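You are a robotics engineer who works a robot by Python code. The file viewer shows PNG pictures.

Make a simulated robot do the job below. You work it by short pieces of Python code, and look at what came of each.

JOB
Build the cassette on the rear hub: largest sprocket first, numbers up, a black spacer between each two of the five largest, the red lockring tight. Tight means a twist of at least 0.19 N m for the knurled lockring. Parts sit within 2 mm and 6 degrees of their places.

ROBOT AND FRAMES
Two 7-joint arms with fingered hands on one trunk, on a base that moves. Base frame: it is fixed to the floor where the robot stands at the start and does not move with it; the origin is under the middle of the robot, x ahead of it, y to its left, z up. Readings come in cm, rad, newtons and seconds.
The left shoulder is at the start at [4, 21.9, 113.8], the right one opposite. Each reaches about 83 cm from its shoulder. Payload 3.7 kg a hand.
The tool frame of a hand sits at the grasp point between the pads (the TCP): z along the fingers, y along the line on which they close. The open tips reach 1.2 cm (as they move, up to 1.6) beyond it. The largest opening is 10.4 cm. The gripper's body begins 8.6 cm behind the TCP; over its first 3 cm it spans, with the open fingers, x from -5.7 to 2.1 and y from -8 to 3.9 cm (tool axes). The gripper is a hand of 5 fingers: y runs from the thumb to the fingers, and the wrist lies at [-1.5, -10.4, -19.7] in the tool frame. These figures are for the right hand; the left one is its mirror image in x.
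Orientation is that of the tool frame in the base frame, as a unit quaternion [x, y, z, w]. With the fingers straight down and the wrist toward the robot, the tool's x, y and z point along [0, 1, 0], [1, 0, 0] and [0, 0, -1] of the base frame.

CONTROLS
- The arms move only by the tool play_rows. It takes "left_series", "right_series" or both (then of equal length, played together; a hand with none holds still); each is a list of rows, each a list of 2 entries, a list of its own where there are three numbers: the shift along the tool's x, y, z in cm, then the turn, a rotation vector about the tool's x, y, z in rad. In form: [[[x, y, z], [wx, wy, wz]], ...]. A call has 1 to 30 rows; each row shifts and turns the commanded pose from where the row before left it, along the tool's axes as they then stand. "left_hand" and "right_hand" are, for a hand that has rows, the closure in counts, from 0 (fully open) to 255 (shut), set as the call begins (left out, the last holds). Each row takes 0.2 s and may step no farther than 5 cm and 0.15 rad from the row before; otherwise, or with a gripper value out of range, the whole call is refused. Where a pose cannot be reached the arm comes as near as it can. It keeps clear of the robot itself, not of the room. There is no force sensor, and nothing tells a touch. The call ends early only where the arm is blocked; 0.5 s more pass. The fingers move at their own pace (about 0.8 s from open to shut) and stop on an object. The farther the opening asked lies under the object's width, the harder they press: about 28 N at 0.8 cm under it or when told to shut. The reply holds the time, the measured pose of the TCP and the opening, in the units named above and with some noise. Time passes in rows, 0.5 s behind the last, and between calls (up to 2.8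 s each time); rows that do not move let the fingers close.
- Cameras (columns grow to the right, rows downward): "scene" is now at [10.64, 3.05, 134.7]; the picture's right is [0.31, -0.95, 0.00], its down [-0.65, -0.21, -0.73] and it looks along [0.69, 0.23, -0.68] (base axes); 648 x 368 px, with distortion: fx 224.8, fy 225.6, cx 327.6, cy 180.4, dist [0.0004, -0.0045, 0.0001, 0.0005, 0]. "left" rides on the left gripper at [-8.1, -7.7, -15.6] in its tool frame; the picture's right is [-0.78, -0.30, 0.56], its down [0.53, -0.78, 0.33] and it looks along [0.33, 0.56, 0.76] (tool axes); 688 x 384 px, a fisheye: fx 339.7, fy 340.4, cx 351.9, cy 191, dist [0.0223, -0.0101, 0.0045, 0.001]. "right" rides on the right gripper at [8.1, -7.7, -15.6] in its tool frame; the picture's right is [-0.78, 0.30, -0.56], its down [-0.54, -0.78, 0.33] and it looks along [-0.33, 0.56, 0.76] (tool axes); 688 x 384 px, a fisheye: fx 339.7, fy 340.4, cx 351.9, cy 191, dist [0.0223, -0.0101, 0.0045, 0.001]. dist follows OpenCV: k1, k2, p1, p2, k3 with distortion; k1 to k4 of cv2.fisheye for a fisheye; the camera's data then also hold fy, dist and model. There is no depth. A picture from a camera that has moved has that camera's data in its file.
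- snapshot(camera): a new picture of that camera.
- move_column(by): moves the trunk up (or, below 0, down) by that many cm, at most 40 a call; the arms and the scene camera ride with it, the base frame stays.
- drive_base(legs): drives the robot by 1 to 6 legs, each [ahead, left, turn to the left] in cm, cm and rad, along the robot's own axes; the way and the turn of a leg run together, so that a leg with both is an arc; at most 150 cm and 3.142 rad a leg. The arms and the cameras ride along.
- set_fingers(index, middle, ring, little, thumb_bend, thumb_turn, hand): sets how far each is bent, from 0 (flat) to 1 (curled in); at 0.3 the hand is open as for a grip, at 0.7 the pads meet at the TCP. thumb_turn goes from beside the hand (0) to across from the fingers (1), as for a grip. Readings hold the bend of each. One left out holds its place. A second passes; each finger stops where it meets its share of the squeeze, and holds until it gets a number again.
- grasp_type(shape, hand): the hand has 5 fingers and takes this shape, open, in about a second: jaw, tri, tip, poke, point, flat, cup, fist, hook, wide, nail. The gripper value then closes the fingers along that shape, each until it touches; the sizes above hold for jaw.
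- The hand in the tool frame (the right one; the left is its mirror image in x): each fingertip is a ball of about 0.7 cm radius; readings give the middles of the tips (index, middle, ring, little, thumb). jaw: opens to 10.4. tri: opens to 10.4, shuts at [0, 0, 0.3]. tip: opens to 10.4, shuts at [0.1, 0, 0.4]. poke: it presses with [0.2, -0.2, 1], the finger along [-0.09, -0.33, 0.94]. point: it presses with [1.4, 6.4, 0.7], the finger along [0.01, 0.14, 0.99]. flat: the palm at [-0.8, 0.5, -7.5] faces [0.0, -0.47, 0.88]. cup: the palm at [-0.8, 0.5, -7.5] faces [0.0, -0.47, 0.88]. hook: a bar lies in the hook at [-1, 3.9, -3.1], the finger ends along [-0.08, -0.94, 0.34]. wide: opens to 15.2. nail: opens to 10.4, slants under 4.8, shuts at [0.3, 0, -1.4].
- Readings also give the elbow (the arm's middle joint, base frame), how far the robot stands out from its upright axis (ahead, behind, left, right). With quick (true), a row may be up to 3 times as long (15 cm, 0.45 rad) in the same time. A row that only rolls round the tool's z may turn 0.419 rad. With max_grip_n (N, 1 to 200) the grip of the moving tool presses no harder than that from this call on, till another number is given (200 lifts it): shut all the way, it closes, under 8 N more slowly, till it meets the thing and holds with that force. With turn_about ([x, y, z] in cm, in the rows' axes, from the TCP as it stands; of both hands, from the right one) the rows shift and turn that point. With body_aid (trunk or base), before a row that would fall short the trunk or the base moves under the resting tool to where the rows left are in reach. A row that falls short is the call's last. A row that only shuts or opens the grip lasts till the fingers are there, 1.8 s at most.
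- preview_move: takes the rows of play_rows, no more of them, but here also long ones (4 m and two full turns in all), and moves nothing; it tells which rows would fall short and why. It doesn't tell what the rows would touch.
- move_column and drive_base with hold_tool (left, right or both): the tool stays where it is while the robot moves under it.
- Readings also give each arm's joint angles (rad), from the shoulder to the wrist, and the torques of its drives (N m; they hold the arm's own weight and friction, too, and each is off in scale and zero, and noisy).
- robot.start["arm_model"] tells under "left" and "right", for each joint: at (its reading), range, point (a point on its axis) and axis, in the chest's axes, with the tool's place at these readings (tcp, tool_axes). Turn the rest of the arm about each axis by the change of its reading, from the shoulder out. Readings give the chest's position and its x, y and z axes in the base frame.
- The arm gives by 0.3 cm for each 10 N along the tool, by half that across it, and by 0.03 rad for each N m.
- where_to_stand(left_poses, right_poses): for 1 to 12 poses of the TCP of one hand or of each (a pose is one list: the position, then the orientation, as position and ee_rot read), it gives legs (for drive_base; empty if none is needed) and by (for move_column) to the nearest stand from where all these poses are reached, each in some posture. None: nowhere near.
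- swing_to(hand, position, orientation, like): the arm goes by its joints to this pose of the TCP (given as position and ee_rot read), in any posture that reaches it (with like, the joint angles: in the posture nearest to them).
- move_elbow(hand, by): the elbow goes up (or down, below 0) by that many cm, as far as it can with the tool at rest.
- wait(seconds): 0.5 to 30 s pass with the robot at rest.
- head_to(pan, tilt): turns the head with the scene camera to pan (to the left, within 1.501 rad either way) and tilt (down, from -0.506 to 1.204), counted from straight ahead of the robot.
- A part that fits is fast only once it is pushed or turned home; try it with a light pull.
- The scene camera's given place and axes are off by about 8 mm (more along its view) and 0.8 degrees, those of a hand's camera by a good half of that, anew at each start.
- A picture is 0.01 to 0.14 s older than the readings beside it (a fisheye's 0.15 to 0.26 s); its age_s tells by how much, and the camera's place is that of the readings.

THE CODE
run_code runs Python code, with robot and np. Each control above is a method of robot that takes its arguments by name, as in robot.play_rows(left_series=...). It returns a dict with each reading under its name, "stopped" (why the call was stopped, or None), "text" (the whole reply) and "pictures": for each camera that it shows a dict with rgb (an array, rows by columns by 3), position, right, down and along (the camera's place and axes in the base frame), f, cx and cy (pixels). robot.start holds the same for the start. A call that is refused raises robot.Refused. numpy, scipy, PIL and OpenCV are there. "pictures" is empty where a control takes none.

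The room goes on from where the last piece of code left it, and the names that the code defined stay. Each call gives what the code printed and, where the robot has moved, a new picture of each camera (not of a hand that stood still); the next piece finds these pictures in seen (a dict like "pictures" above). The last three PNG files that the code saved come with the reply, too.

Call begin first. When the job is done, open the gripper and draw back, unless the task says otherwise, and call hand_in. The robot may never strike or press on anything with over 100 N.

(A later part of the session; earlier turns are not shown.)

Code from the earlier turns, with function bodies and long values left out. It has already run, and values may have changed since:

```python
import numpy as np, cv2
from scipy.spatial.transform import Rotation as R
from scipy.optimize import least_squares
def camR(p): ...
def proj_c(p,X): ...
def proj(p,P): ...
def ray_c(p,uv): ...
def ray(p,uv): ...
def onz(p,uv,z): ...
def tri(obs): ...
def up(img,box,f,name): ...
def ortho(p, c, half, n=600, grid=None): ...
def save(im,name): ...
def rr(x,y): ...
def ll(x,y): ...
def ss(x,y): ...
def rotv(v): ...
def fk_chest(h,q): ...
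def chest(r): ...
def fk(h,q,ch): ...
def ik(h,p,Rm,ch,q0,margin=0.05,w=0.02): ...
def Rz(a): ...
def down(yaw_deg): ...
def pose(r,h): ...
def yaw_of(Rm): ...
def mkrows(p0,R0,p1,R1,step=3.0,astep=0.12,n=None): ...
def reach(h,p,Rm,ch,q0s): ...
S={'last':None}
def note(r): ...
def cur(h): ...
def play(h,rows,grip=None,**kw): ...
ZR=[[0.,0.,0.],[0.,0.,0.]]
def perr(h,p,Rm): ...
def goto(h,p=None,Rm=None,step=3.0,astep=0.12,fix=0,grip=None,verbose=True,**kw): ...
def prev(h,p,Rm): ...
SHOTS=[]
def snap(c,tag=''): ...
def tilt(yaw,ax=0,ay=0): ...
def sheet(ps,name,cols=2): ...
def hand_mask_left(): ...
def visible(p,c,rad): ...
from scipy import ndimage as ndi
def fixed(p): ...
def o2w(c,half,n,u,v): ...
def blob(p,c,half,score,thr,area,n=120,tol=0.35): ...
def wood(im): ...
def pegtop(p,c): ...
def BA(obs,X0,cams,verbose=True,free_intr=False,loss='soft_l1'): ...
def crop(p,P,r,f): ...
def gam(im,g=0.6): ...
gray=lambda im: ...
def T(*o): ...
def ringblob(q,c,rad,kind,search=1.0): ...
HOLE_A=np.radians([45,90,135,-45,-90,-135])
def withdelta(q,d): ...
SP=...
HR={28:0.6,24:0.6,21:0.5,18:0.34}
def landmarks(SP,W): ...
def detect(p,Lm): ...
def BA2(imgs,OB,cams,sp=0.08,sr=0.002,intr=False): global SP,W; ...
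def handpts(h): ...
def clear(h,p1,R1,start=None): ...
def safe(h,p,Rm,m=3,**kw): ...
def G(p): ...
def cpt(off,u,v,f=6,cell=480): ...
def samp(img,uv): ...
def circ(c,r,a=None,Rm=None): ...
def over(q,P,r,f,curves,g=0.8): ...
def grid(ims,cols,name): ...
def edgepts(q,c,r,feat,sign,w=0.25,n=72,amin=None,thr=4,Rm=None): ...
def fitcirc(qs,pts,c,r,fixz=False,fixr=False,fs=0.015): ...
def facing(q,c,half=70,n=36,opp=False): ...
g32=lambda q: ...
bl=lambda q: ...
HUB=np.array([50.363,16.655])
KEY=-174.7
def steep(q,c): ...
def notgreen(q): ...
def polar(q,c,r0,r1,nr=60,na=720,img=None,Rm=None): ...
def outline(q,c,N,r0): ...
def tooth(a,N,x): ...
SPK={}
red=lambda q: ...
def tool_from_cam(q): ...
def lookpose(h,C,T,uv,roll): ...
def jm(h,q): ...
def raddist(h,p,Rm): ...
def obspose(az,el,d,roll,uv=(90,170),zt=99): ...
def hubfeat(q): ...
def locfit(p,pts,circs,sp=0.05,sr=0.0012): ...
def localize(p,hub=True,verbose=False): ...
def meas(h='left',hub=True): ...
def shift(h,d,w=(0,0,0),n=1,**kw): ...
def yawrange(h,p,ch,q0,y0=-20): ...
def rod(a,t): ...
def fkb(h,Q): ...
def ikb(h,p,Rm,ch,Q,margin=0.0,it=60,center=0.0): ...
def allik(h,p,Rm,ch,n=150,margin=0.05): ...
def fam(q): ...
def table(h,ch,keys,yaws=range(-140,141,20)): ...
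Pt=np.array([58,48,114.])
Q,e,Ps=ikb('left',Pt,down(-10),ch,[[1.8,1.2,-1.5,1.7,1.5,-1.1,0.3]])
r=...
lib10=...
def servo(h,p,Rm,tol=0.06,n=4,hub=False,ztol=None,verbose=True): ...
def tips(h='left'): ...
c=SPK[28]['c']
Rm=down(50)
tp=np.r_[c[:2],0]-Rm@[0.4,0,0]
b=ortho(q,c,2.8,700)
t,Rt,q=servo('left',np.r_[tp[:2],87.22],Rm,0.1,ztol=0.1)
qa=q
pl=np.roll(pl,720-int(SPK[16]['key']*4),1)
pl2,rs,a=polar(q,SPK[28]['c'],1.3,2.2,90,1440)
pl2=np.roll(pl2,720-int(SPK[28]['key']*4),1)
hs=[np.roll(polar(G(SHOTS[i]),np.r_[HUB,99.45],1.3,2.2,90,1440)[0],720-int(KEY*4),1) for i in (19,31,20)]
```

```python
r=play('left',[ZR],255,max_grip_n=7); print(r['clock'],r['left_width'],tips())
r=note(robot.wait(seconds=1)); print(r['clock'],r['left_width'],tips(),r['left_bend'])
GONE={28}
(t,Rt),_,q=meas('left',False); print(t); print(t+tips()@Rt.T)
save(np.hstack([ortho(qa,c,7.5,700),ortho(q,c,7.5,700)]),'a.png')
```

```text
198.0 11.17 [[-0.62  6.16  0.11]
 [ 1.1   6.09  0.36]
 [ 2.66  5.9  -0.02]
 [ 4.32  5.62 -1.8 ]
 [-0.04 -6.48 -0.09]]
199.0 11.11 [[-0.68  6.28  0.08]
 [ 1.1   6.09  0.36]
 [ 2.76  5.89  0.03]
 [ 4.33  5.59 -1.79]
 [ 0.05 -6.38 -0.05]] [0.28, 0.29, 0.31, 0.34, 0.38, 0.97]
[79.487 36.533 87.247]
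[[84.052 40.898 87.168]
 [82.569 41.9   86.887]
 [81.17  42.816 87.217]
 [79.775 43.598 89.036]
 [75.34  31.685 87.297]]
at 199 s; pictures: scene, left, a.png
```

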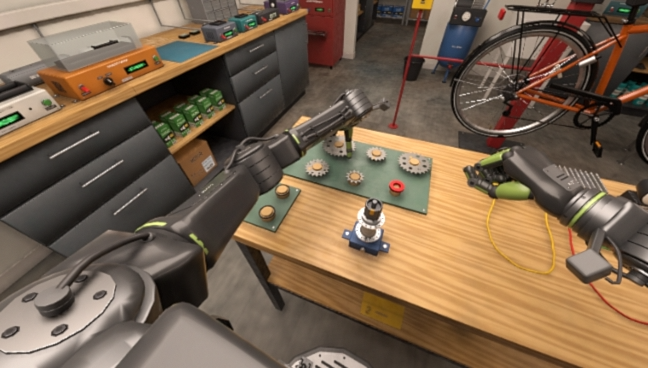

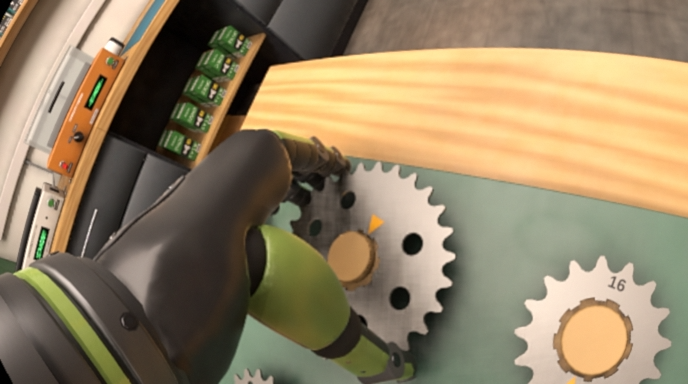

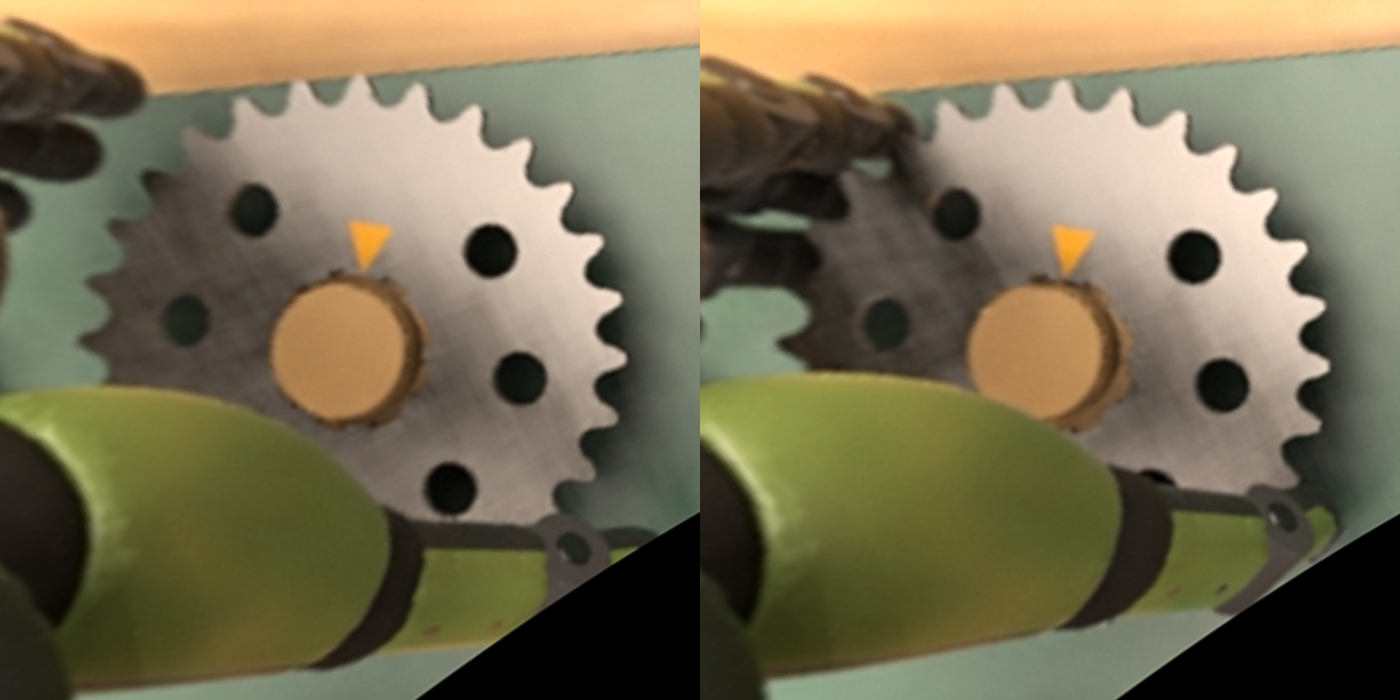

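```python
lib11=r'''
TOOTH0=np.radians(-5.2)
def sp_model(N,holes=True,bore=False):
    r0=SPK[N]['x'][0] if N!=12 else 2.34
    a=np.arange(N*8)*2*np.pi/(N*8); x=[r0,0.32,0.067,TOOTH0]
    P=circ([0,0,0],tooth(a,N,x),a); P2=circ([0,0,0],tooth(a+1e-4,N,x),a+1e-4); T=P2-P; T/=np.linalg.norm(T,axis=1,keepdims=True)
    Nn=np.c_[T[:,1],-T[:,0],0*a]; Ps=[P]; Ns=[Nn]
    if holes and N in HR:
        b=np.arange(14)*2*np.pi/14
        for h in HOLE_A:
            c=SP[N][4]*np.array([np.cos(h),np.sin(h),0]); rad={28:0.59,24:0.59,21:0.5,18:0.33}[N]
            Ps.append(circ(c,rad,b)); Ns.append(-circ([0,0,0],1,b))
    return np.vstack(Ps),np.vstack(Ns)
def ring_model(ro,ri=None):
    a=np.arange(120)*2*np.pi/120; P=circ([0,0,0],ro,a); Nn=circ([0,0,0],1,a)
    if ri: P=np.vstack([P,circ([0,0,0],ri,a)]); Nn=np.vstack([Nn,-Nn])
    return P,Nn
def limemask(q):
    im=q['rgb'].astype(np.float32); m=(im[...,1]>im[...,0]*0.97)&(im[...,2]<im[...,1]*0.62)
    return ndi.binary_dilation(ndi.binary_opening(m,iterations=1),iterations=3)
def find_edges(q,Pw,Nw,Z,win,th=0.18,thr=5,mask=None):
    # silhouette of a plate: where the side wall faces the camera the edge is blurred; weight down there
    v=q['position']-Pw; v/=np.linalg.norm(v,axis=1,keepdims=True)
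    u=proj(q,Pw); T=np.cross(Z,Nw); t2=proj(q,Pw+0.01*T)-u; t2/=np.linalg.norm(t2,axis=1,keepdims=True)
    n2=np.c_[t2[:,1],-t2[:,0]]; n2*=np.sign(((proj(q,Pw+0.01*Nw)-u)*n2).sum(1))[:,None]
    wall=np.maximum(((proj(q,Pw-th*Z)-u)*n2).sum(1),0)
    ts=np.arange(-win-1,win+1.01,0.25); im=q['rgb'].astype(np.float32)
    s=samp(im,u[:,None]+ts[None,:,None]*n2[:,None]); g=np.gradient(ndi.gaussian_filter1d(s,1.5,axis=1),axis=1)*4
    g=np.sqrt((g**2).sum(2)/3); gw=g*np.exp(-0.5*(ts/(win*0.9))**2); gw[:,:4]=0; gw[:,-4:]=0
    j=gw.argmax(1); i=np.arange(len(u))
    for _ in range(3): j=np.clip(j+(g[i,np.minimum(j+1,len(ts)-1)]>g[i,j])-(g[i,np.maximum(j-1,0)]>g[i,j]).astype(int),1,len(ts)-2)
    d=np.clip((g[i,j-1]-g[i,j+1])/(2*(g[i,j-1]-2*g[i,j]+g[i,j+1])-1e-9),-1,1)
    e=u+(ts[j]+d*0.25)[:,None]*n2; H,W_=im.shape[:2]
    ok=(g[i,j]>thr)&(np.abs(ts[j])<=win)&(u[:,0]>2)&(u[:,0]<W_-3)&(u[:,1]>2)&(u[:,1]<H-3)
    if mask is not None: ok&=~mask[np.clip(u[:,1].astype(int),0,H-1),np.clip(u[:,0].astype(int),0,W_-1)]
    return e,n2,ok,wall,g[i,j]
def fitpart(qs,model,c,Rm,wins=(4,3,2,1.5,1.5),prior=(1.0,0.1,0.2),th=0.18,masks=None,verbose=True):
    P,Nn=model; c0=np.array(c,float); R0=Rm.copy(); x=np.zeros(6)
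    masks=masks or [limemask(q) for q in qs]
    for win in wins:
        Rm=rotv(x[3:])@R0; c=c0+x[:3]; E=[]
        for q,m in zip(qs,masks):
            e,n2,ok,wall,g=find_edges(q,c+P@Rm.T,Nn@Rm.T,Rm[:,2],win,th,mask=m)
            E.append((P[ok],e[ok],n2[ok],wall[ok],np.clip(g[ok]/20,0.3,1)/(0.25+0.5*wall[ok])))
        def res(x):
            Rm=rotv(x[3:])@R0
            return [((e-proj(q,c0+x[:3]+Pk@Rm.T))*n2).sum(1)-0.25*wall for q,(Pk,e,n2,wall,w) in zip(qs,E)]
        def f(x):
            r=np.concatenate([r*k[4] for r,k in zip(res(x),E)]); s=max(win/1.5,1)
            return np.r_[np.sign(r)*s*np.sqrt(np.log1p((r/s)**2)),x[:3]/prior[0],x[3:5]/prior[1],x[5]/prior[2]]
        s=least_squares(f,x,x_scale=[1,1,1,.2,.2,.2]); x=s.x
    Rm=rotv(x[3:])@R0; c=c0+x[:3]; sd=np.sqrt(np.diag(np.linalg.inv(s.jac.T@s.jac)))
    if verbose: print('fit c',c,'tilt',np.degrees(Rm[:2,2]).round(2),'key',round(keyof(Rm),2),'inl',[(int((np.abs(r)<0.5).sum()),len(r)) for r in res(x)],'sd',sd[:3],np.degrees(sd[3:]).round(2))
    return c,Rm
def keyof(Rm): return np.degrees(np.arctan2(Rm[1,0],Rm[0,0]))
def showfit(q,model,c,Rm,r=110,f=4,extra=[]):
    return over(q,c,r,f,[c+model[0]@Rm.T]+extra,0.8)
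'''
open('lib11.py','w').write(lib11); exec(lib11)
M=sp_model(28)
c1,R1_=fitpart([qa],M,SPK[28]['c'],Rz(np.radians(-9.8)))
c1,R1_=fitpart([q],M,SPK[28]['c'],Rz(np.radians(-9.8)))
IH=(Rt.T@(c1-t),Rt.T@R1_); print(IH[0])
shift('left',(0,0,1.5),n=3); print(S['last']['left_width'],tips())
(t,Rt),_,q=meas('left',False)
c2,R2_=fitpart([q],M,t+Rt@IH[0],Rt@IH[1]); IH=(Rt.T@(c2-t),Rt.T@R2_); print(t,IH[0])
save(showfit(q,M,c2,R2_),'a.png')
```

```text
fit c [79.154 36.907 87.531] tilt [-0.21  0.27] key -9.56 inl [(182, 209)] sd [0.003 0.008 0.013] [0.08 0.12 0.04]
fit c [79.047 36.818 87.608] tilt [-0.06 -0.1 ] key -10.01 inl [(159, 188)] sd [0.003 0.008 0.013] [0.08 0.12 0.05]
[ 0.52  -0.065 -0.362]
10.79 [[-0.51  5.86  0.27]
 [ 1.07  5.66  0.41]
 [ 2.74  5.6   0.07]
 [ 4.38  5.32 -1.65]
 [ 0.02 -5.38  0.24]]
fit c [79.341 36.518 89.385] tilt [1.43 5.16] key -7.67 inl [(28, 71)] sd [0.009 0.016 0.022] [0.14 0.32 0.1 ]
[79.714 36.531 88.653] [ 0.277 -0.25  -0.733]
at 200 s; pictures: scene, left, a.png
```

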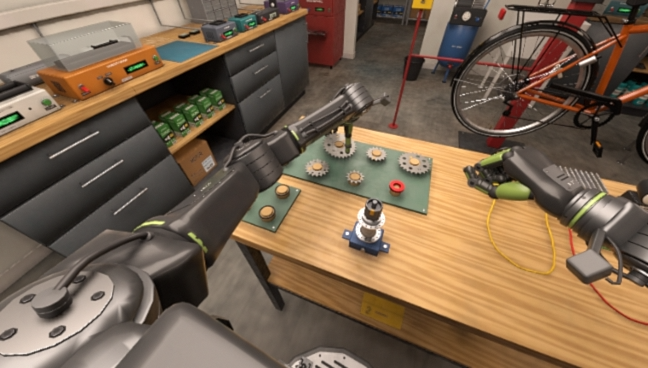

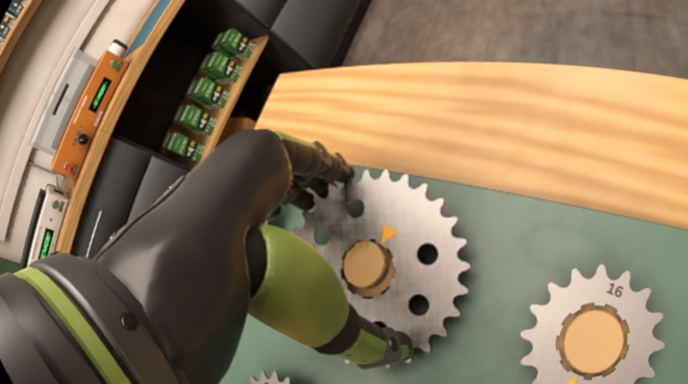

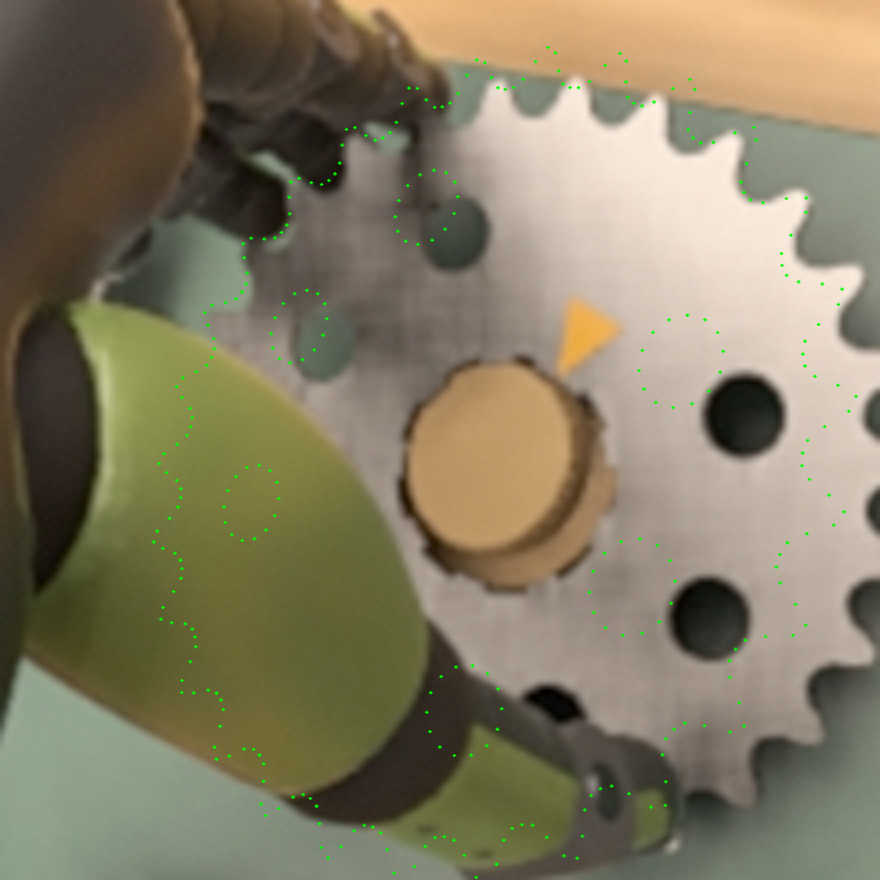

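```python
r=play('left',[ZR,ZR],28); print(tips())
(t,Rt),_,q=meas('left',False)
c2,R2_=fitpart([q],M,[79.0,36.7,87.62],Rz(np.radians(-10)),wins=(6,4,3,2,1.5,1.5))
save(showfit(q,M,c2,R2_),'a.png')
ch=chest(S['last']); q0=np.array(S['last']['right_joint angles'])
T=np.array([79.2,36.9,88.5])
for az in (290,305,320):
  for el in (15,22):
    for roll in (-30,-10,10):
        C=T+26*np.array([np.cos(np.radians(az))*np.cos(np.radians(el)),np.sin(np.radians(az))*np.cos(np.radians(el)),np.sin(np.radians(el))])
        p,Rm=lookpose('right',C,T,(150,150),roll)
        Q,e,Ps=ikb('right',p,Rm,ch,[q0]); print(az,el,roll,p,e.round(2),Q[0].round(2),np.round(clear('right',p,Rm,(p,Rm)),1))
```

```text
[[-0.64  7.38 -0.69]
 [ 1.06  7.55 -0.62]
 [ 2.65  7.53 -1.08]
 [ 4.28  7.07 -3.  ]
 [ 0.04 -7.64 -0.87]]
fit c [78.764 37.259 86.997] tilt [-7.55  1.37] key -10.29 inl [(19, 33)] sd [0.017 0.025 0.045] [0.43 0.65 0.22]
290 15 -30 [90.255 31.236 98.091] [22.53] [ 1.46 -0.28 -2.09  0.03 -2.64 -1.52 -2.36] [ 2.4 30. ]
290 15 -10 [92.289 31.066 94.896] [24.31] [ 1.45 -0.3  -2.29  0.03 -2.48 -1.41 -2.05] [-0.7 30.7]
290 15 10 [93.193 30.364 91.283] [25.4] [ 1.44 -0.32 -2.48  0.03 -2.35 -1.32 -1.73] [-3.9 30.6]
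290 22 -30 [89.832 32.398 99.129] [22.06] [ 1.52 -0.32 -2.25  0.03 -2.59 -1.48 -2.31] [ 4. 30.]
290 22 -10 [91.997 31.868 96.063] [23.68] [ 1.51 -0.33 -2.44  0.03 -2.44 -1.37 -1.99] [ 0.8 30.2]
290 22 10 [93.049 30.76  92.594] [24.91] [ 1.49 -0.35 -2.57  0.03 -2.34 -1.28 -1.67] [-2.  30.1]
305 15 -30 [91.344 34.29  98.091] [28.86] [ 1.46 -0.3  -2.12  0.03 -2.65 -1.7  -2.34] [ 2.4 33.9]
305 15 -10 [93.353 34.652 94.896] [30.34] [ 1.46 -0.32 -2.3   0.03 -2.5  -1.58 -2.03] [-0.7 36.5]
305 15 10 [94.408 34.209 91.283] [31.13] [ 1.45 -0.33 -2.48  0.03 -2.4  -1.48 -1.72] [-3.9 36.4]
305 22 -30 [90.634 35.303 99.129] [27.97] [ 1.52 -0.33 -2.23  0.03 -2.62 -1.66 -2.32] [ 4.  33.2]
305 22 -10 [92.863 35.351 96.063] [29.36] [ 1.51 -0.34 -2.41  0.03 -2.49 -1.54 -2.01] [ 0.8 35.9]
305 22 10 [94.167 34.553 92.594] [30.22] [ 1.5  -0.36 -2.57  0.03 -2.39 -1.44 -1.69] [-2.  35.8]
320 15 -30 [91.606 37.522 98.091] [34.21] [ 1.46 -0.33 -2.14  0.03 -2.65 -1.85 -2.33] [ 2.4 36.3]
320 15 -10 [93.452 38.392 94.896] [35.43] [ 1.47 -0.35 -2.31  0.03 -2.53 -1.72 -2.02] [-0.7 40.1]
320 15 10 [94.586 38.237 91.283] [36.02] [ 1.46 -0.36 -2.49  0.03 -2.43 -1.61 -1.73] [-3.9 41.5]
320 22 -30 [90.658 38.317 99.129] [33.06] [ 1.51 -0.36 -2.22  0.03 -2.65 -1.82 -2.33] [ 4.  35.6]
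320 22 -10 [92.798 38.94  96.063] [34.26] [ 1.51 -0.37 -2.4   0.03 -2.52 -1.69 -2.02] [ 0.8 39.5]
320 22 10 [94.264 38.507 92.594] [34.86] [ 1.5  -0.38 -2.57  0.03 -2.44 -1.58 -1.72] [-2.  40.8]
at 204 s; pictures: scene, left, a.png
```

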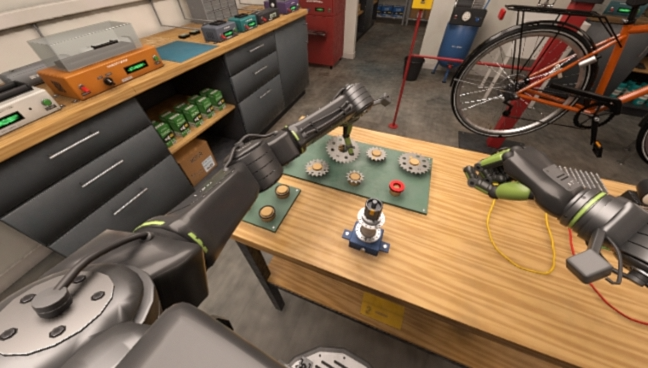

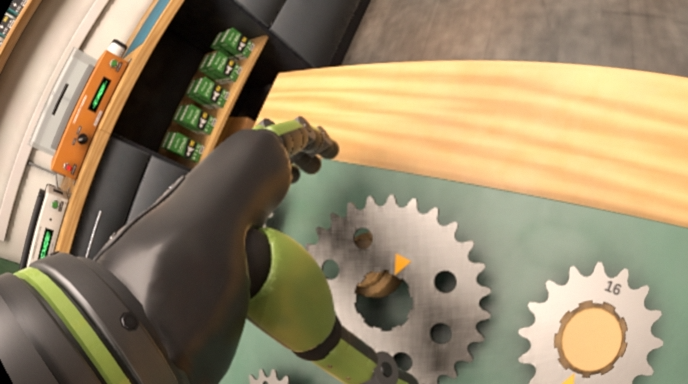

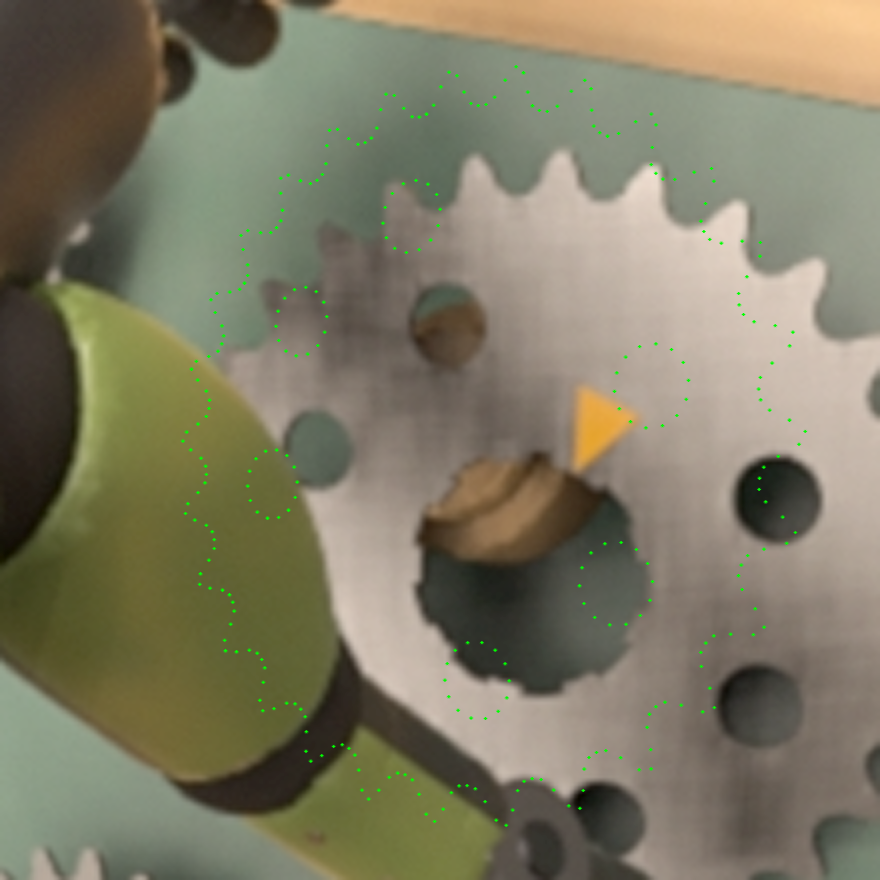

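```python
def pnp(q,N,holes,c,key):
    Pm=np.array([SP[N][4]*np.array([np.cos(np.radians(a)),np.sin(np.radians(a)),0]) for a in holes]); U=np.array(list(holes.values()),float)
    f=lambda x:np.r_[(proj(q,x[:3]+Pm@(rotv(x[3:])@Rz(np.radians(key))).T)-U).ravel(),0.3*x[3:]]
    s=least_squares(f,np.r_[c,0,0,0]); return s.x[:3],rotv(s.x[3:])@Rz(np.radians(key))
c3,R3=pnp(q,28,{45:(363,237),90:(331,269),-45:(446,281),-90:(441,333),-135:(401,362)},[78,35,87.5],-10)
c3,R3=fitpart([q],M,c3,R3)
qb=G(SHOTS[q['id']-1])
c4,R4=pnp(qb,28,{45:(356,208),90:(323,235),-45:(427,253),-90:(419,304)},[79,36.5,88],-10)
c4,R4=fitpart([qb],M,c4,R4)
rim=c3+circ([0,0,0],5.9)@R3.T; print('low',rim[rim[:,2].argmin()],'high',rim[rim[:,2].argmax()])
print(t+tips()@Rt.T)
save(np.hstack([showfit(qb,M,c4,R4),showfit(q,M,c3,R3)]),'a.png')
```

```text
fit c [77.718 34.582 87.729] tilt [ -9.61 -13.24] key -5.63 inl [(155, 184)] sd [0.003 0.005 0.011] [0.16 0.19 0.07]
fit c [79.142 36.425 87.839] tilt [ -5.39 -10.16] key -9.49 inl [(163, 191)] sd [0.003 0.006 0.013] [0.12 0.19 0.07]
low [74.516 29.922 86.045] high [80.92  39.243 89.414]
[[84.811 41.705 89.304]
 [83.618 42.928 89.237]
 [82.388 43.935 89.7  ]
 [80.848 44.629 91.623]
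 [74.636 30.637 89.494]]
at 204 s; pictures: a.png
```

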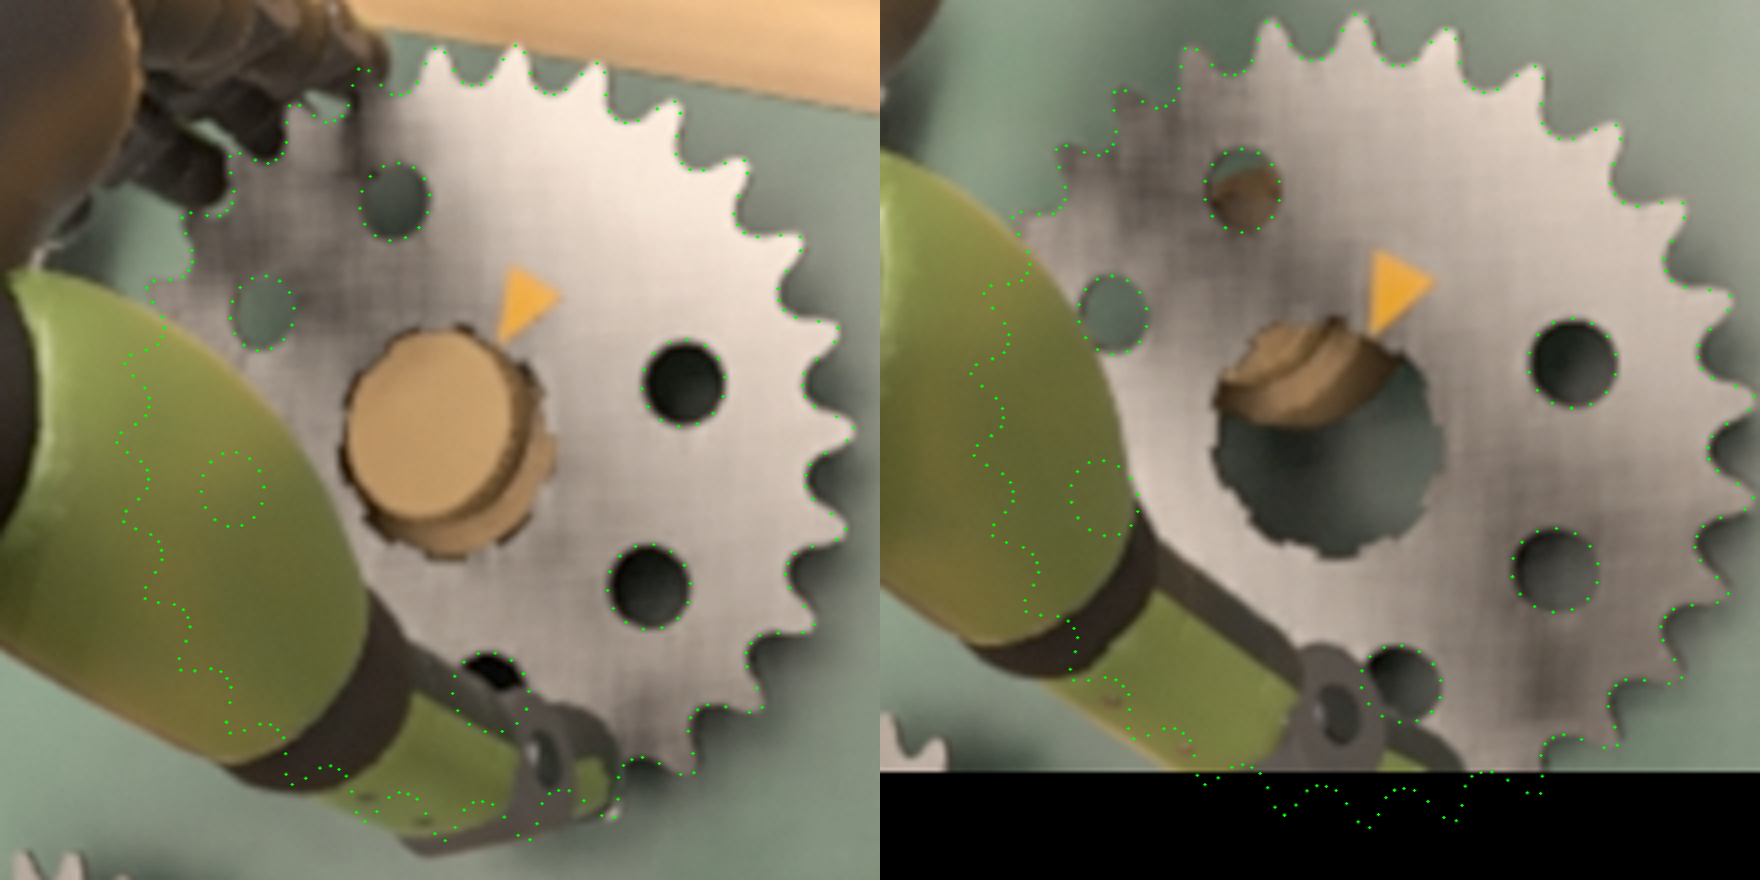

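```python
shift('left',(0,0,8),n=4)
safe('left',(66,32,104),down(10))
qo=fixed(snap('right')); print(qo['position'])
r=safe('left',(57,20,108),down(-25),m=2)
ims=[]
for g in (58,80,110,170):
    r=play('left',[ZR]*3,g); (t,Rt),_,ql=meas('left'); qo=localize(snap('right'))
    print(g,r['left_width'],tips().tolist(),r['left_bend'])
    # view on the tool's y-z plane
    n=800; s=(np.arange(n)+.5)/n*18; Y,Z=np.meshgrid(s-9,s-15); Pw=t+np.stack([0*Y-0.3,Y,Z],-1).reshape(-1,3)@Rt.T
    im=gam(samp(qo['rgb'],proj(qo,Pw).reshape(n,n,2)),0.7).copy()
    for k in (0,4):
        u=tips()[k]; cv2.circle(im,(int((u[1]+9)/18*n),int((u[2]+15)/18*n)),int(0.7/18*n),(255,0,0),1)
    ims.append(im[300:])
grid(ims,2,'a.png'); print(Rt.T@(qo['position']-t))
```

```text
left at [ 65.82  32.09 104.03] err [-0.18  0.09  0.03] [ 0.004  0.002 -0.   ] q [ 1.229  0.738 -0.777  1.833  0.846 -1.806  0.873] w 13.5
[ 44.568  -5.395 111.103]
left at [ 57.11  19.89 107.97] err [ 0.11 -0.11 -0.03] [-0.005 -0.008 -0.003] q [ 1.388  0.661 -0.822  2.044  1.22  -1.747  0.726] w 13.5
58 11.97 [[-0.63, 6.51, -0.12], [1.16, 6.64, -0.02], [2.69, 6.65, -0.39], [4.34, 6.28, -2.39], [0.03, -6.6, -0.17]] [0.27, 0.27, 0.26, 0.23, 0.07, 0.98]
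80 10.52 [[-0.54, 5.84, 0.33], [1.06, 5.82, 0.34], [2.76, 6.04, 0.06], [4.35, 5.59, -1.89], [-0.05, -5.94, 0.15]] [0.32, 0.3, 0.3, 0.31, 0.33, 0.97]
110 8.6 [[-0.53, 5.02, 0.46], [1.16, 4.91, 0.33], [2.75, 5.11, 0.05], [4.16, 4.94, -1.52], [0.01, -5.09, 0.34]] [0.37, 0.37, 0.37, 0.38, 0.38, 0.98]
170 4.99 [[-0.59, 3.34, 0.44], [1.11, 3.16, 0.5], [2.77, 3.25, 0.03], [4.33, 3.51, -1.27], [0.06, -3.29, 0.35]] [0.5, 0.51, 0.51, 0.5, 0.51, 1.0]
[-28.299  -0.716  -3.09 ]
at 214 s; pictures: scene, left, a.png
```

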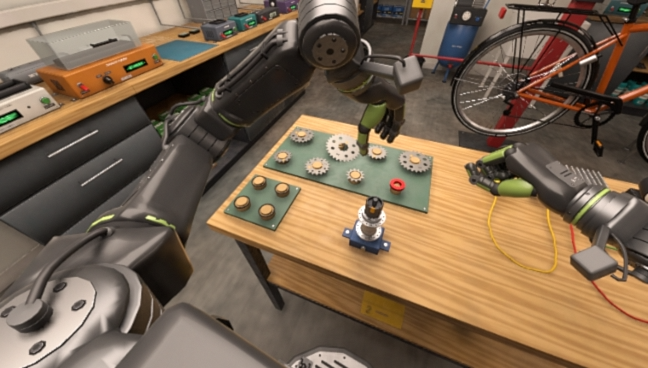

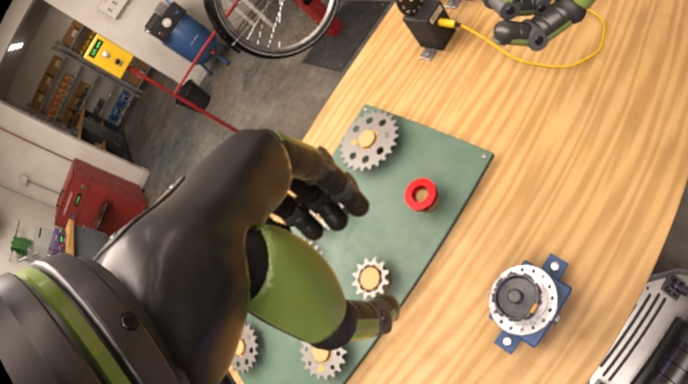

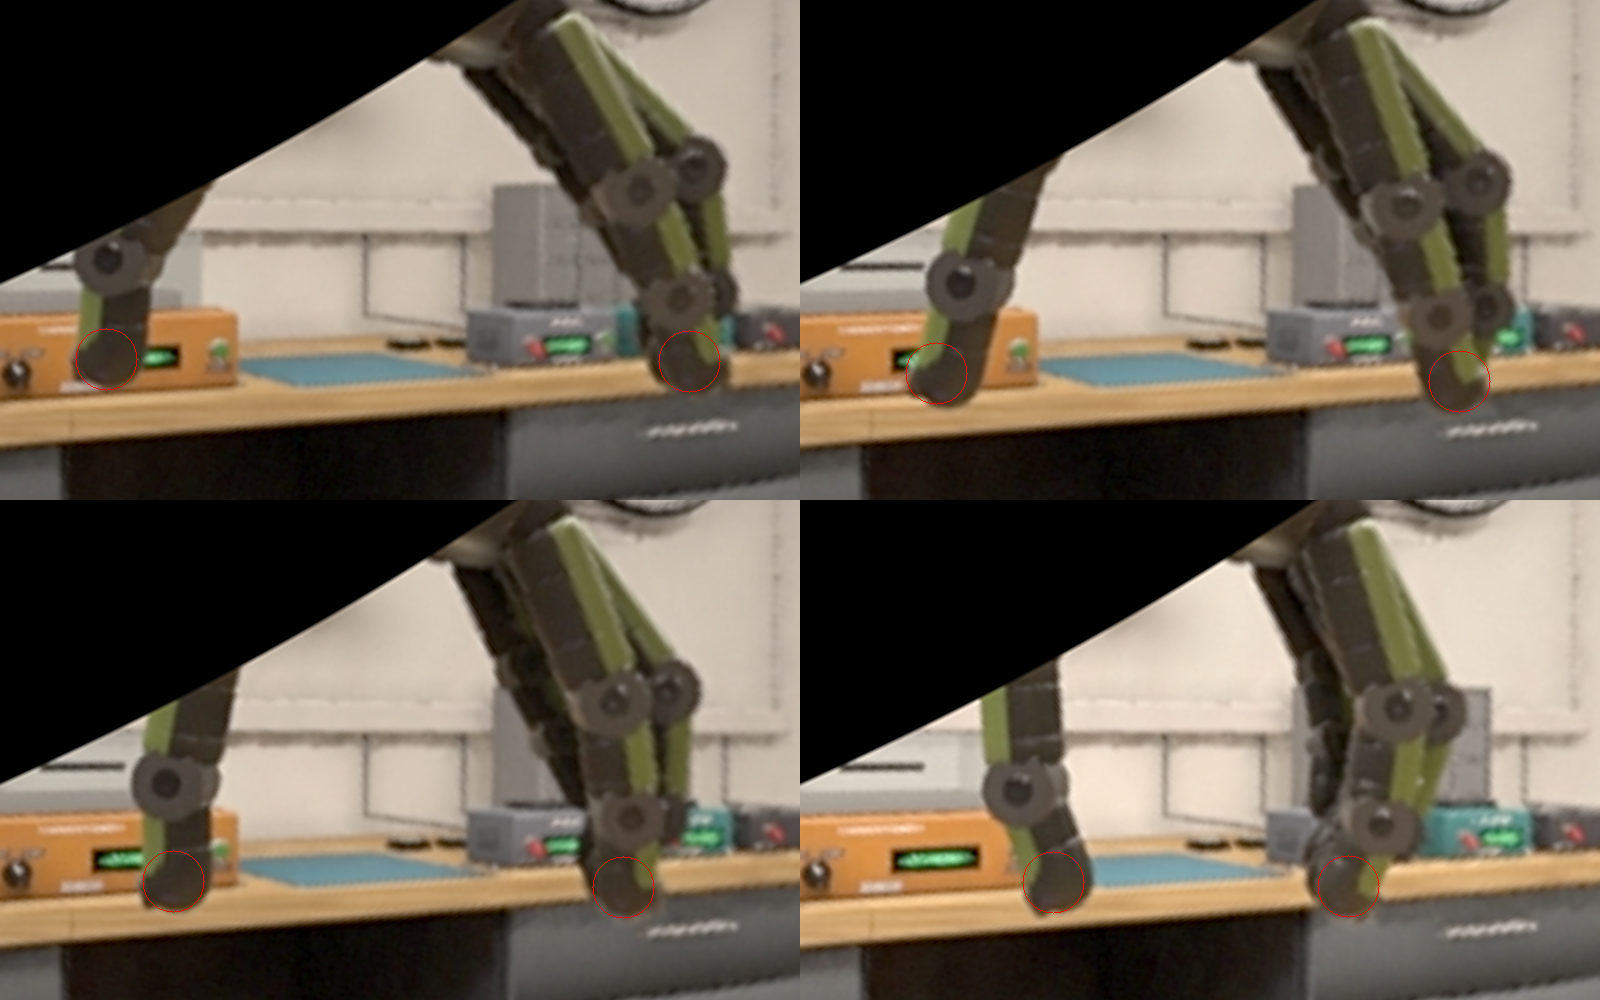

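```python
play('left',[ZR]*3,28); print(tips())
def tiltto(n):
    n=np.array(n)/np.linalg.norm(n); a=np.cross([0,0,1],n); s=np.linalg.norm(a); return rotv(a/max(s,1e-9)*np.arcsin(s))
Rg=tiltto(R3[:,2])@down(-33)@rotv(np.radians([2,0,0]))
print('thumb z rel',(Rg@[0,-6.4,0]-tiltto(R3[:,2])@down(-33)@[0,-6.4,0]))
```

```text
[[-0.72  7.52 -0.77]
 [ 1.05  7.5  -0.64]
 [ 2.77  7.45 -1.01]
 [ 4.31  7.   -2.88]
 [ 0.14 -7.5  -0.78]]
thumb z rel [-0.034 -0.054  0.214]
at 216 s; pictures: scene, left
```

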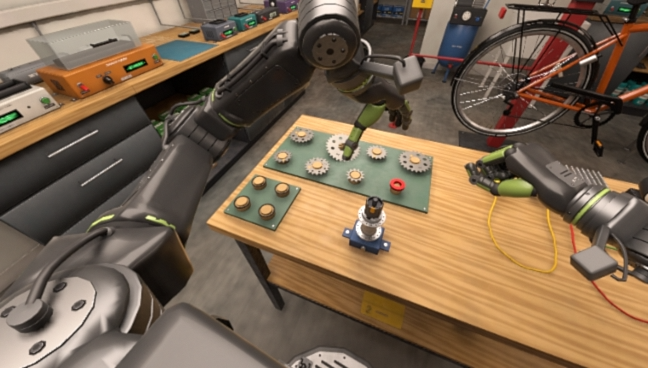

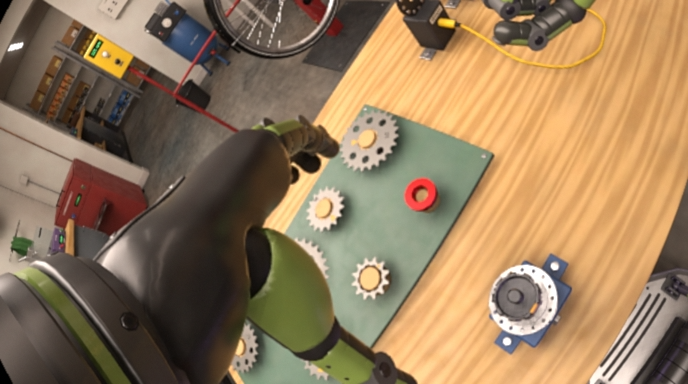

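```python
Rg=tiltto(R3[:,2])@down(-33)@rotv(np.radians([-2,0,0]))
tg_=c3-Rg@[0.45,0,-0.8]
safe('left',(68,30,104),down(-30),m=2)
print(prev('left',tg_,Rg))
goto('left',tg_-Rg@[0,0,4.5],Rg,step=2); print(S['last']['left_elbow'])
t,Rt,q=servo('left',tg_-Rg@[0,0,4.5],Rg,0.15)
c5,R5=fitpart([q],M,c3,R3)
tg_=c5-Rg@[0.45,0,-0.8]
shift('left',tg_-Rg@[0,0,1.5]-t,n=4)
t,Rt,q=servo('left',tg_-Rg@[0,0,1.5],Rg,0.15)
shift('left',tg_-t,n=3)
t,Rt,q=servo('left',tg_,Rg,0.1,ztol=0.1)
c5,R5=fitpart([q],M,c3,R3); print(Rt.T@(c5-t)); print(t+tips()@Rt.T)
save(showfit(q,M,c5,R5),'a.png')
```

```text
left at [ 68.    30.03 103.98] err [ 0.    0.03 -0.02] [-0.002  0.003  0.004] q [ 1.288  0.757 -0.789  1.604  1.243 -1.513  0.148] w 13.62
every row is in reach
left fingertips at the last pose, as now bent (base frame): [[83.4, 29.5, 87.8], [84.3, 30.9, 88.1], [85.1, 32.2, 88.9], [85.1, 33.3, 91.2], [71.3, 38.4, 87.3]]
left at [76.54 33.41 91.13] err [-0.215 -0.026 -0.013] [0.006 0.002 0.002] q [ 1.119  0.695 -0.934  1.401  0.937 -1.11  -0.115] w 13.62
[39.27, 49.35, 103.63]
servo 1 at [76.869 33.448 91.306] err [0.114 0.012 0.164] [-0.    -0.003 -0.001]
fit c [77.772 34.619 87.849] tilt [ -9.47 -13.37] key -5.68 inl [(196, 243)] sd [0.009 0.005 0.011] [0.13 0.1  0.07]
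servo 0 at [77.409 34.1   88.324] err [ 0.009 -0.008 -0.067] [-0.002 -0.001  0.001]
servo 2 at [77.719 34.33  86.89 ] err [ 0.024 -0.096 -0.065] [-0.001 -0.002  0.001]
fit c [77.754 34.438 87.755] tilt [ -9.17 -13.53] key -5.48 inl [(155, 192)] sd [0.011 0.004 0.012] [0.13 0.08 0.06]
[ 0.351  0.013 -0.798]
[[83.451 29.502 87.926]
 [84.372 30.89  88.183]
 [85.149 32.226 89.026]
 [85.203 33.322 91.232]
 [71.402 38.43  87.296]]
at 224 s; pictures: scene, left, a.png
```

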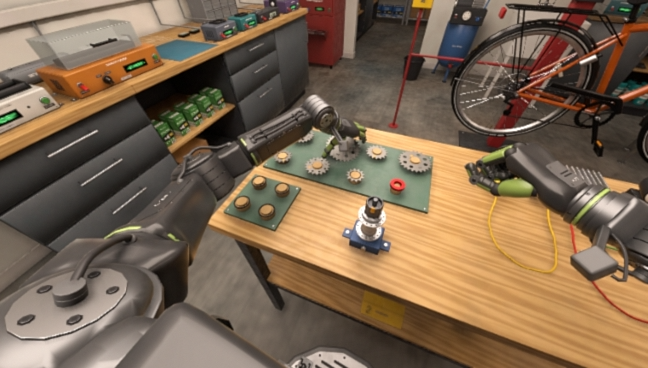

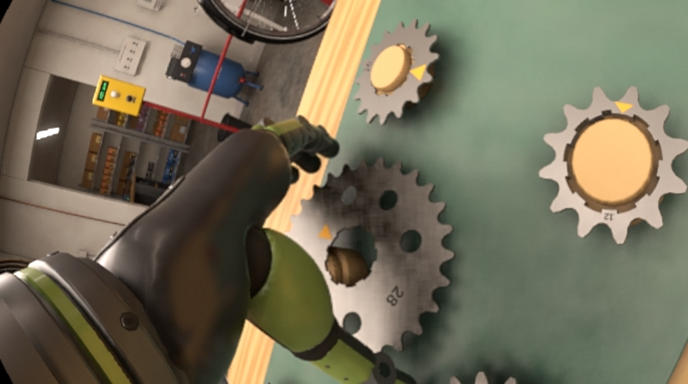

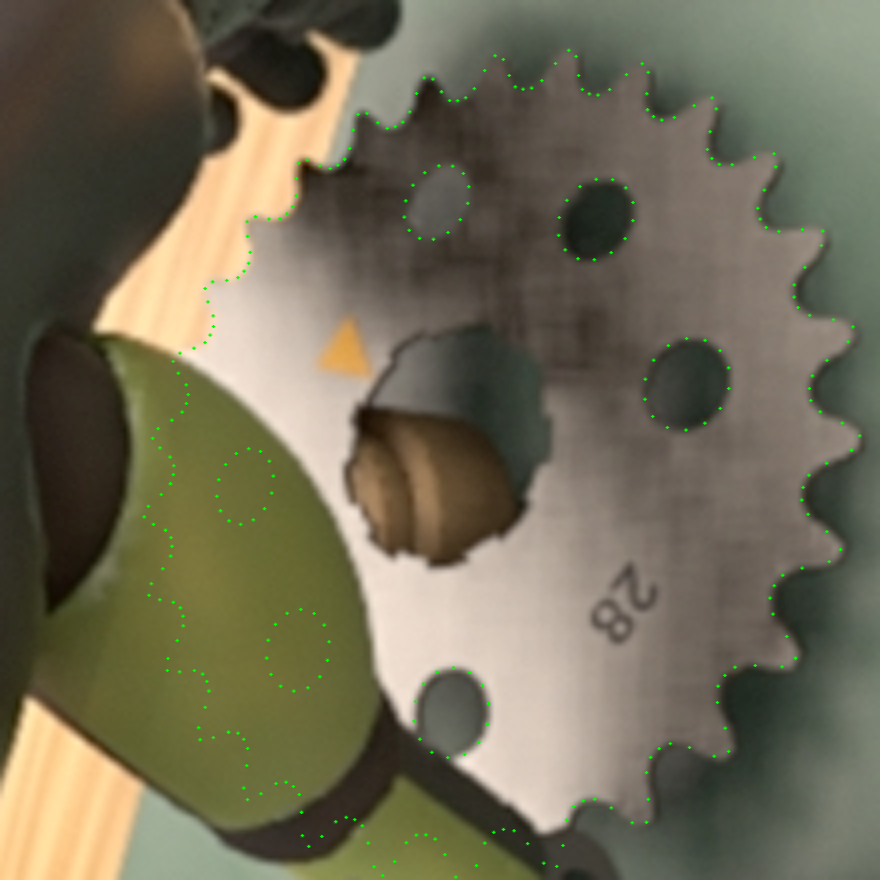

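```python
def inhand(M,IH,hub=False,wins=(6,4,3,2,1.5,1.5),th=0.18):
    (t,Rt),_,q=meas('left',hub)
    c,Rm=fitpart([q],M,t+Rt@IH[0],Rt@IH[1],wins=wins,th=th); IH=(Rt.T@(c-t),Rt.T@Rm)
    print('  in hand',IH[0],'tilt',np.degrees(IH[1][:2,2]).round(2),'w',S['last']['left_width'])
    return IH,c,Rm,q,t,Rt
IH=(Rt.T@(c5-t),Rt.T@R5)
play('left',[ZR,ZR],45)
r=play('left',[ZR]*4,255,max_grip_n=18); print(r['left_width'],tips(),r['left_bend'])
IH,c,Rm,q,t,Rt=inhand(M,IH)
shift('left',(0,0,0.4),n=2); print(tips())
IH,c,Rm,q,t,Rt=inhand(M,IH)
save(showfit(q,M,c,Rm),'a.png')
```

```text
10.94 [[-0.59  6.22  0.13]
 [ 1.07  5.96  0.36]
 [ 2.81  5.73  0.11]
 [ 4.26  5.32 -1.74]
 [-0.06 -6.39 -0.08]] [0.27, 0.3, 0.32, 0.35, 0.38, 0.96]
fit c [77.72  34.637 87.667] tilt [ -8.44 -14.14] key -4.77 inl [(135, 173)] sd [0.014 0.004 0.014] [0.12 0.1  0.06]
  in hand [ 0.497 -0.079 -0.644] tilt [-0.12  3.36] w 10.94
[[-0.65  6.2   0.12]
 [ 1.07  5.96  0.36]
 [ 2.7   5.7   0.03]
 [ 4.26  5.32 -1.74]
 [-0.05 -6.39 -0.07]]
fit c [77.738 34.677 87.858] tilt [ -8.67 -15.02] key -5.32 inl [(133, 169)] sd [0.012 0.005 0.012] [0.11 0.1  0.06]
  in hand [ 0.508 -0.072 -0.625] tilt [-1.08  3.46] w 10.95
at 228 s; pictures: scene, left, a.png
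```

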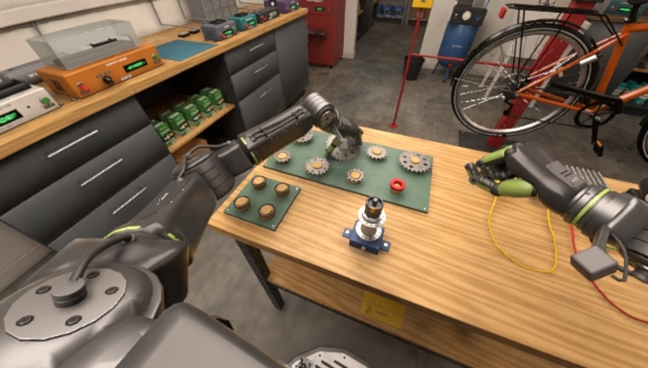

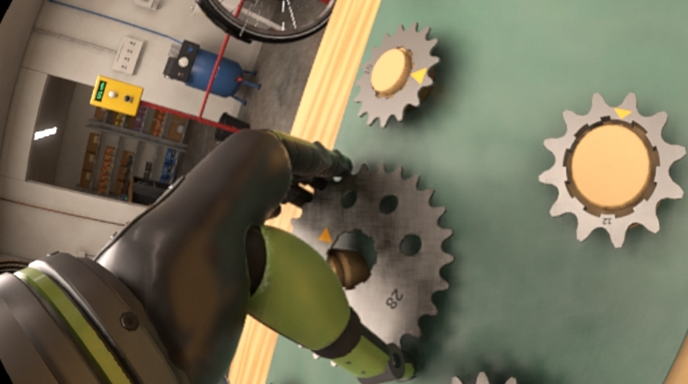

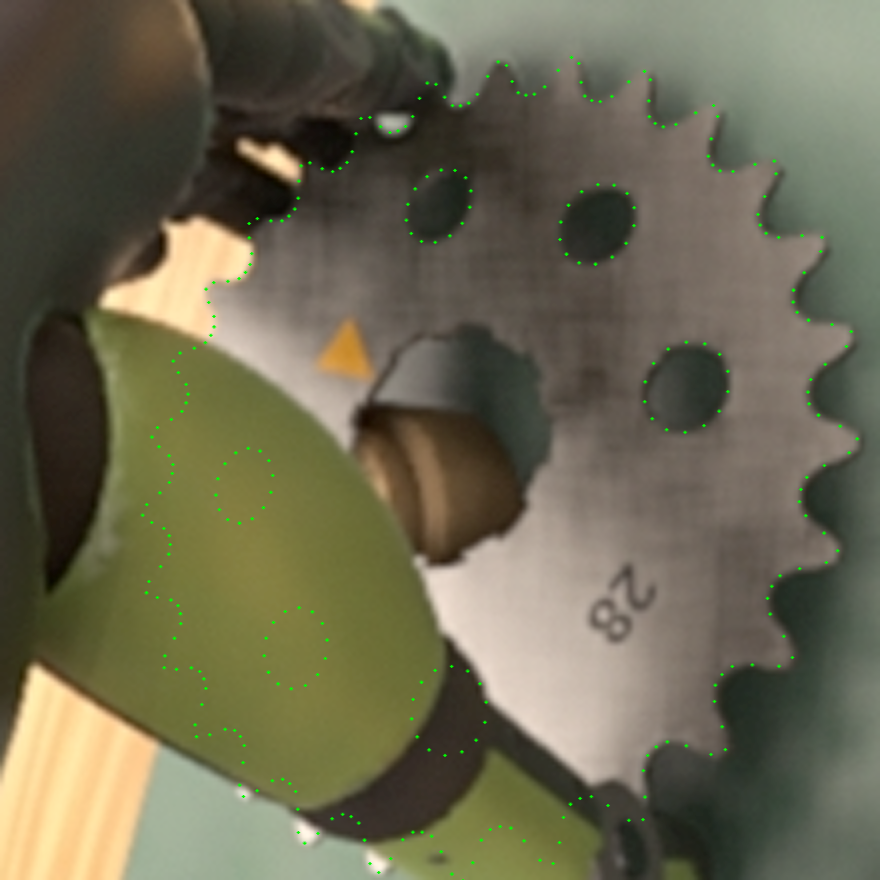

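```python
shift('left',(0,0,0.5),n=2)
IH,c,Rm,q,t,Rt=inhand(M,IH)
note(robot.wait(seconds=2))
IH,c,Rm,q,t,Rt=inhand(M,IH); print(tips())
save(showfit(q,M,c,Rm),'a.png')
```

```text
fit c [77.911 34.532 88.432] tilt [-11.15 -19.93] key -6.77 inl [(124, 162)] sd [0.012 0.005 0.012] [0.12 0.11 0.07]
  in hand [ 0.539 -0.073 -0.638] tilt [-6.77  4.11] w 11.08
fit c [77.774 34.666 88.374] tilt [-11.17 -20.48] key -6.51 inl [(120, 168)] sd [0.013 0.005 0.013] [0.11 0.11 0.07]
  in hand [ 0.542 -0.12  -0.603] tilt [-7.3   4.39] w 10.95
[[-0.75  6.08  0.21]
 [ 1.07  5.96  0.36]
 [ 2.77  5.77  0.02]
 [ 4.26  5.32 -1.74]
 [ 0.06 -6.51 -0.16]]
at 230 s; pictures: scene, left, a.png
```

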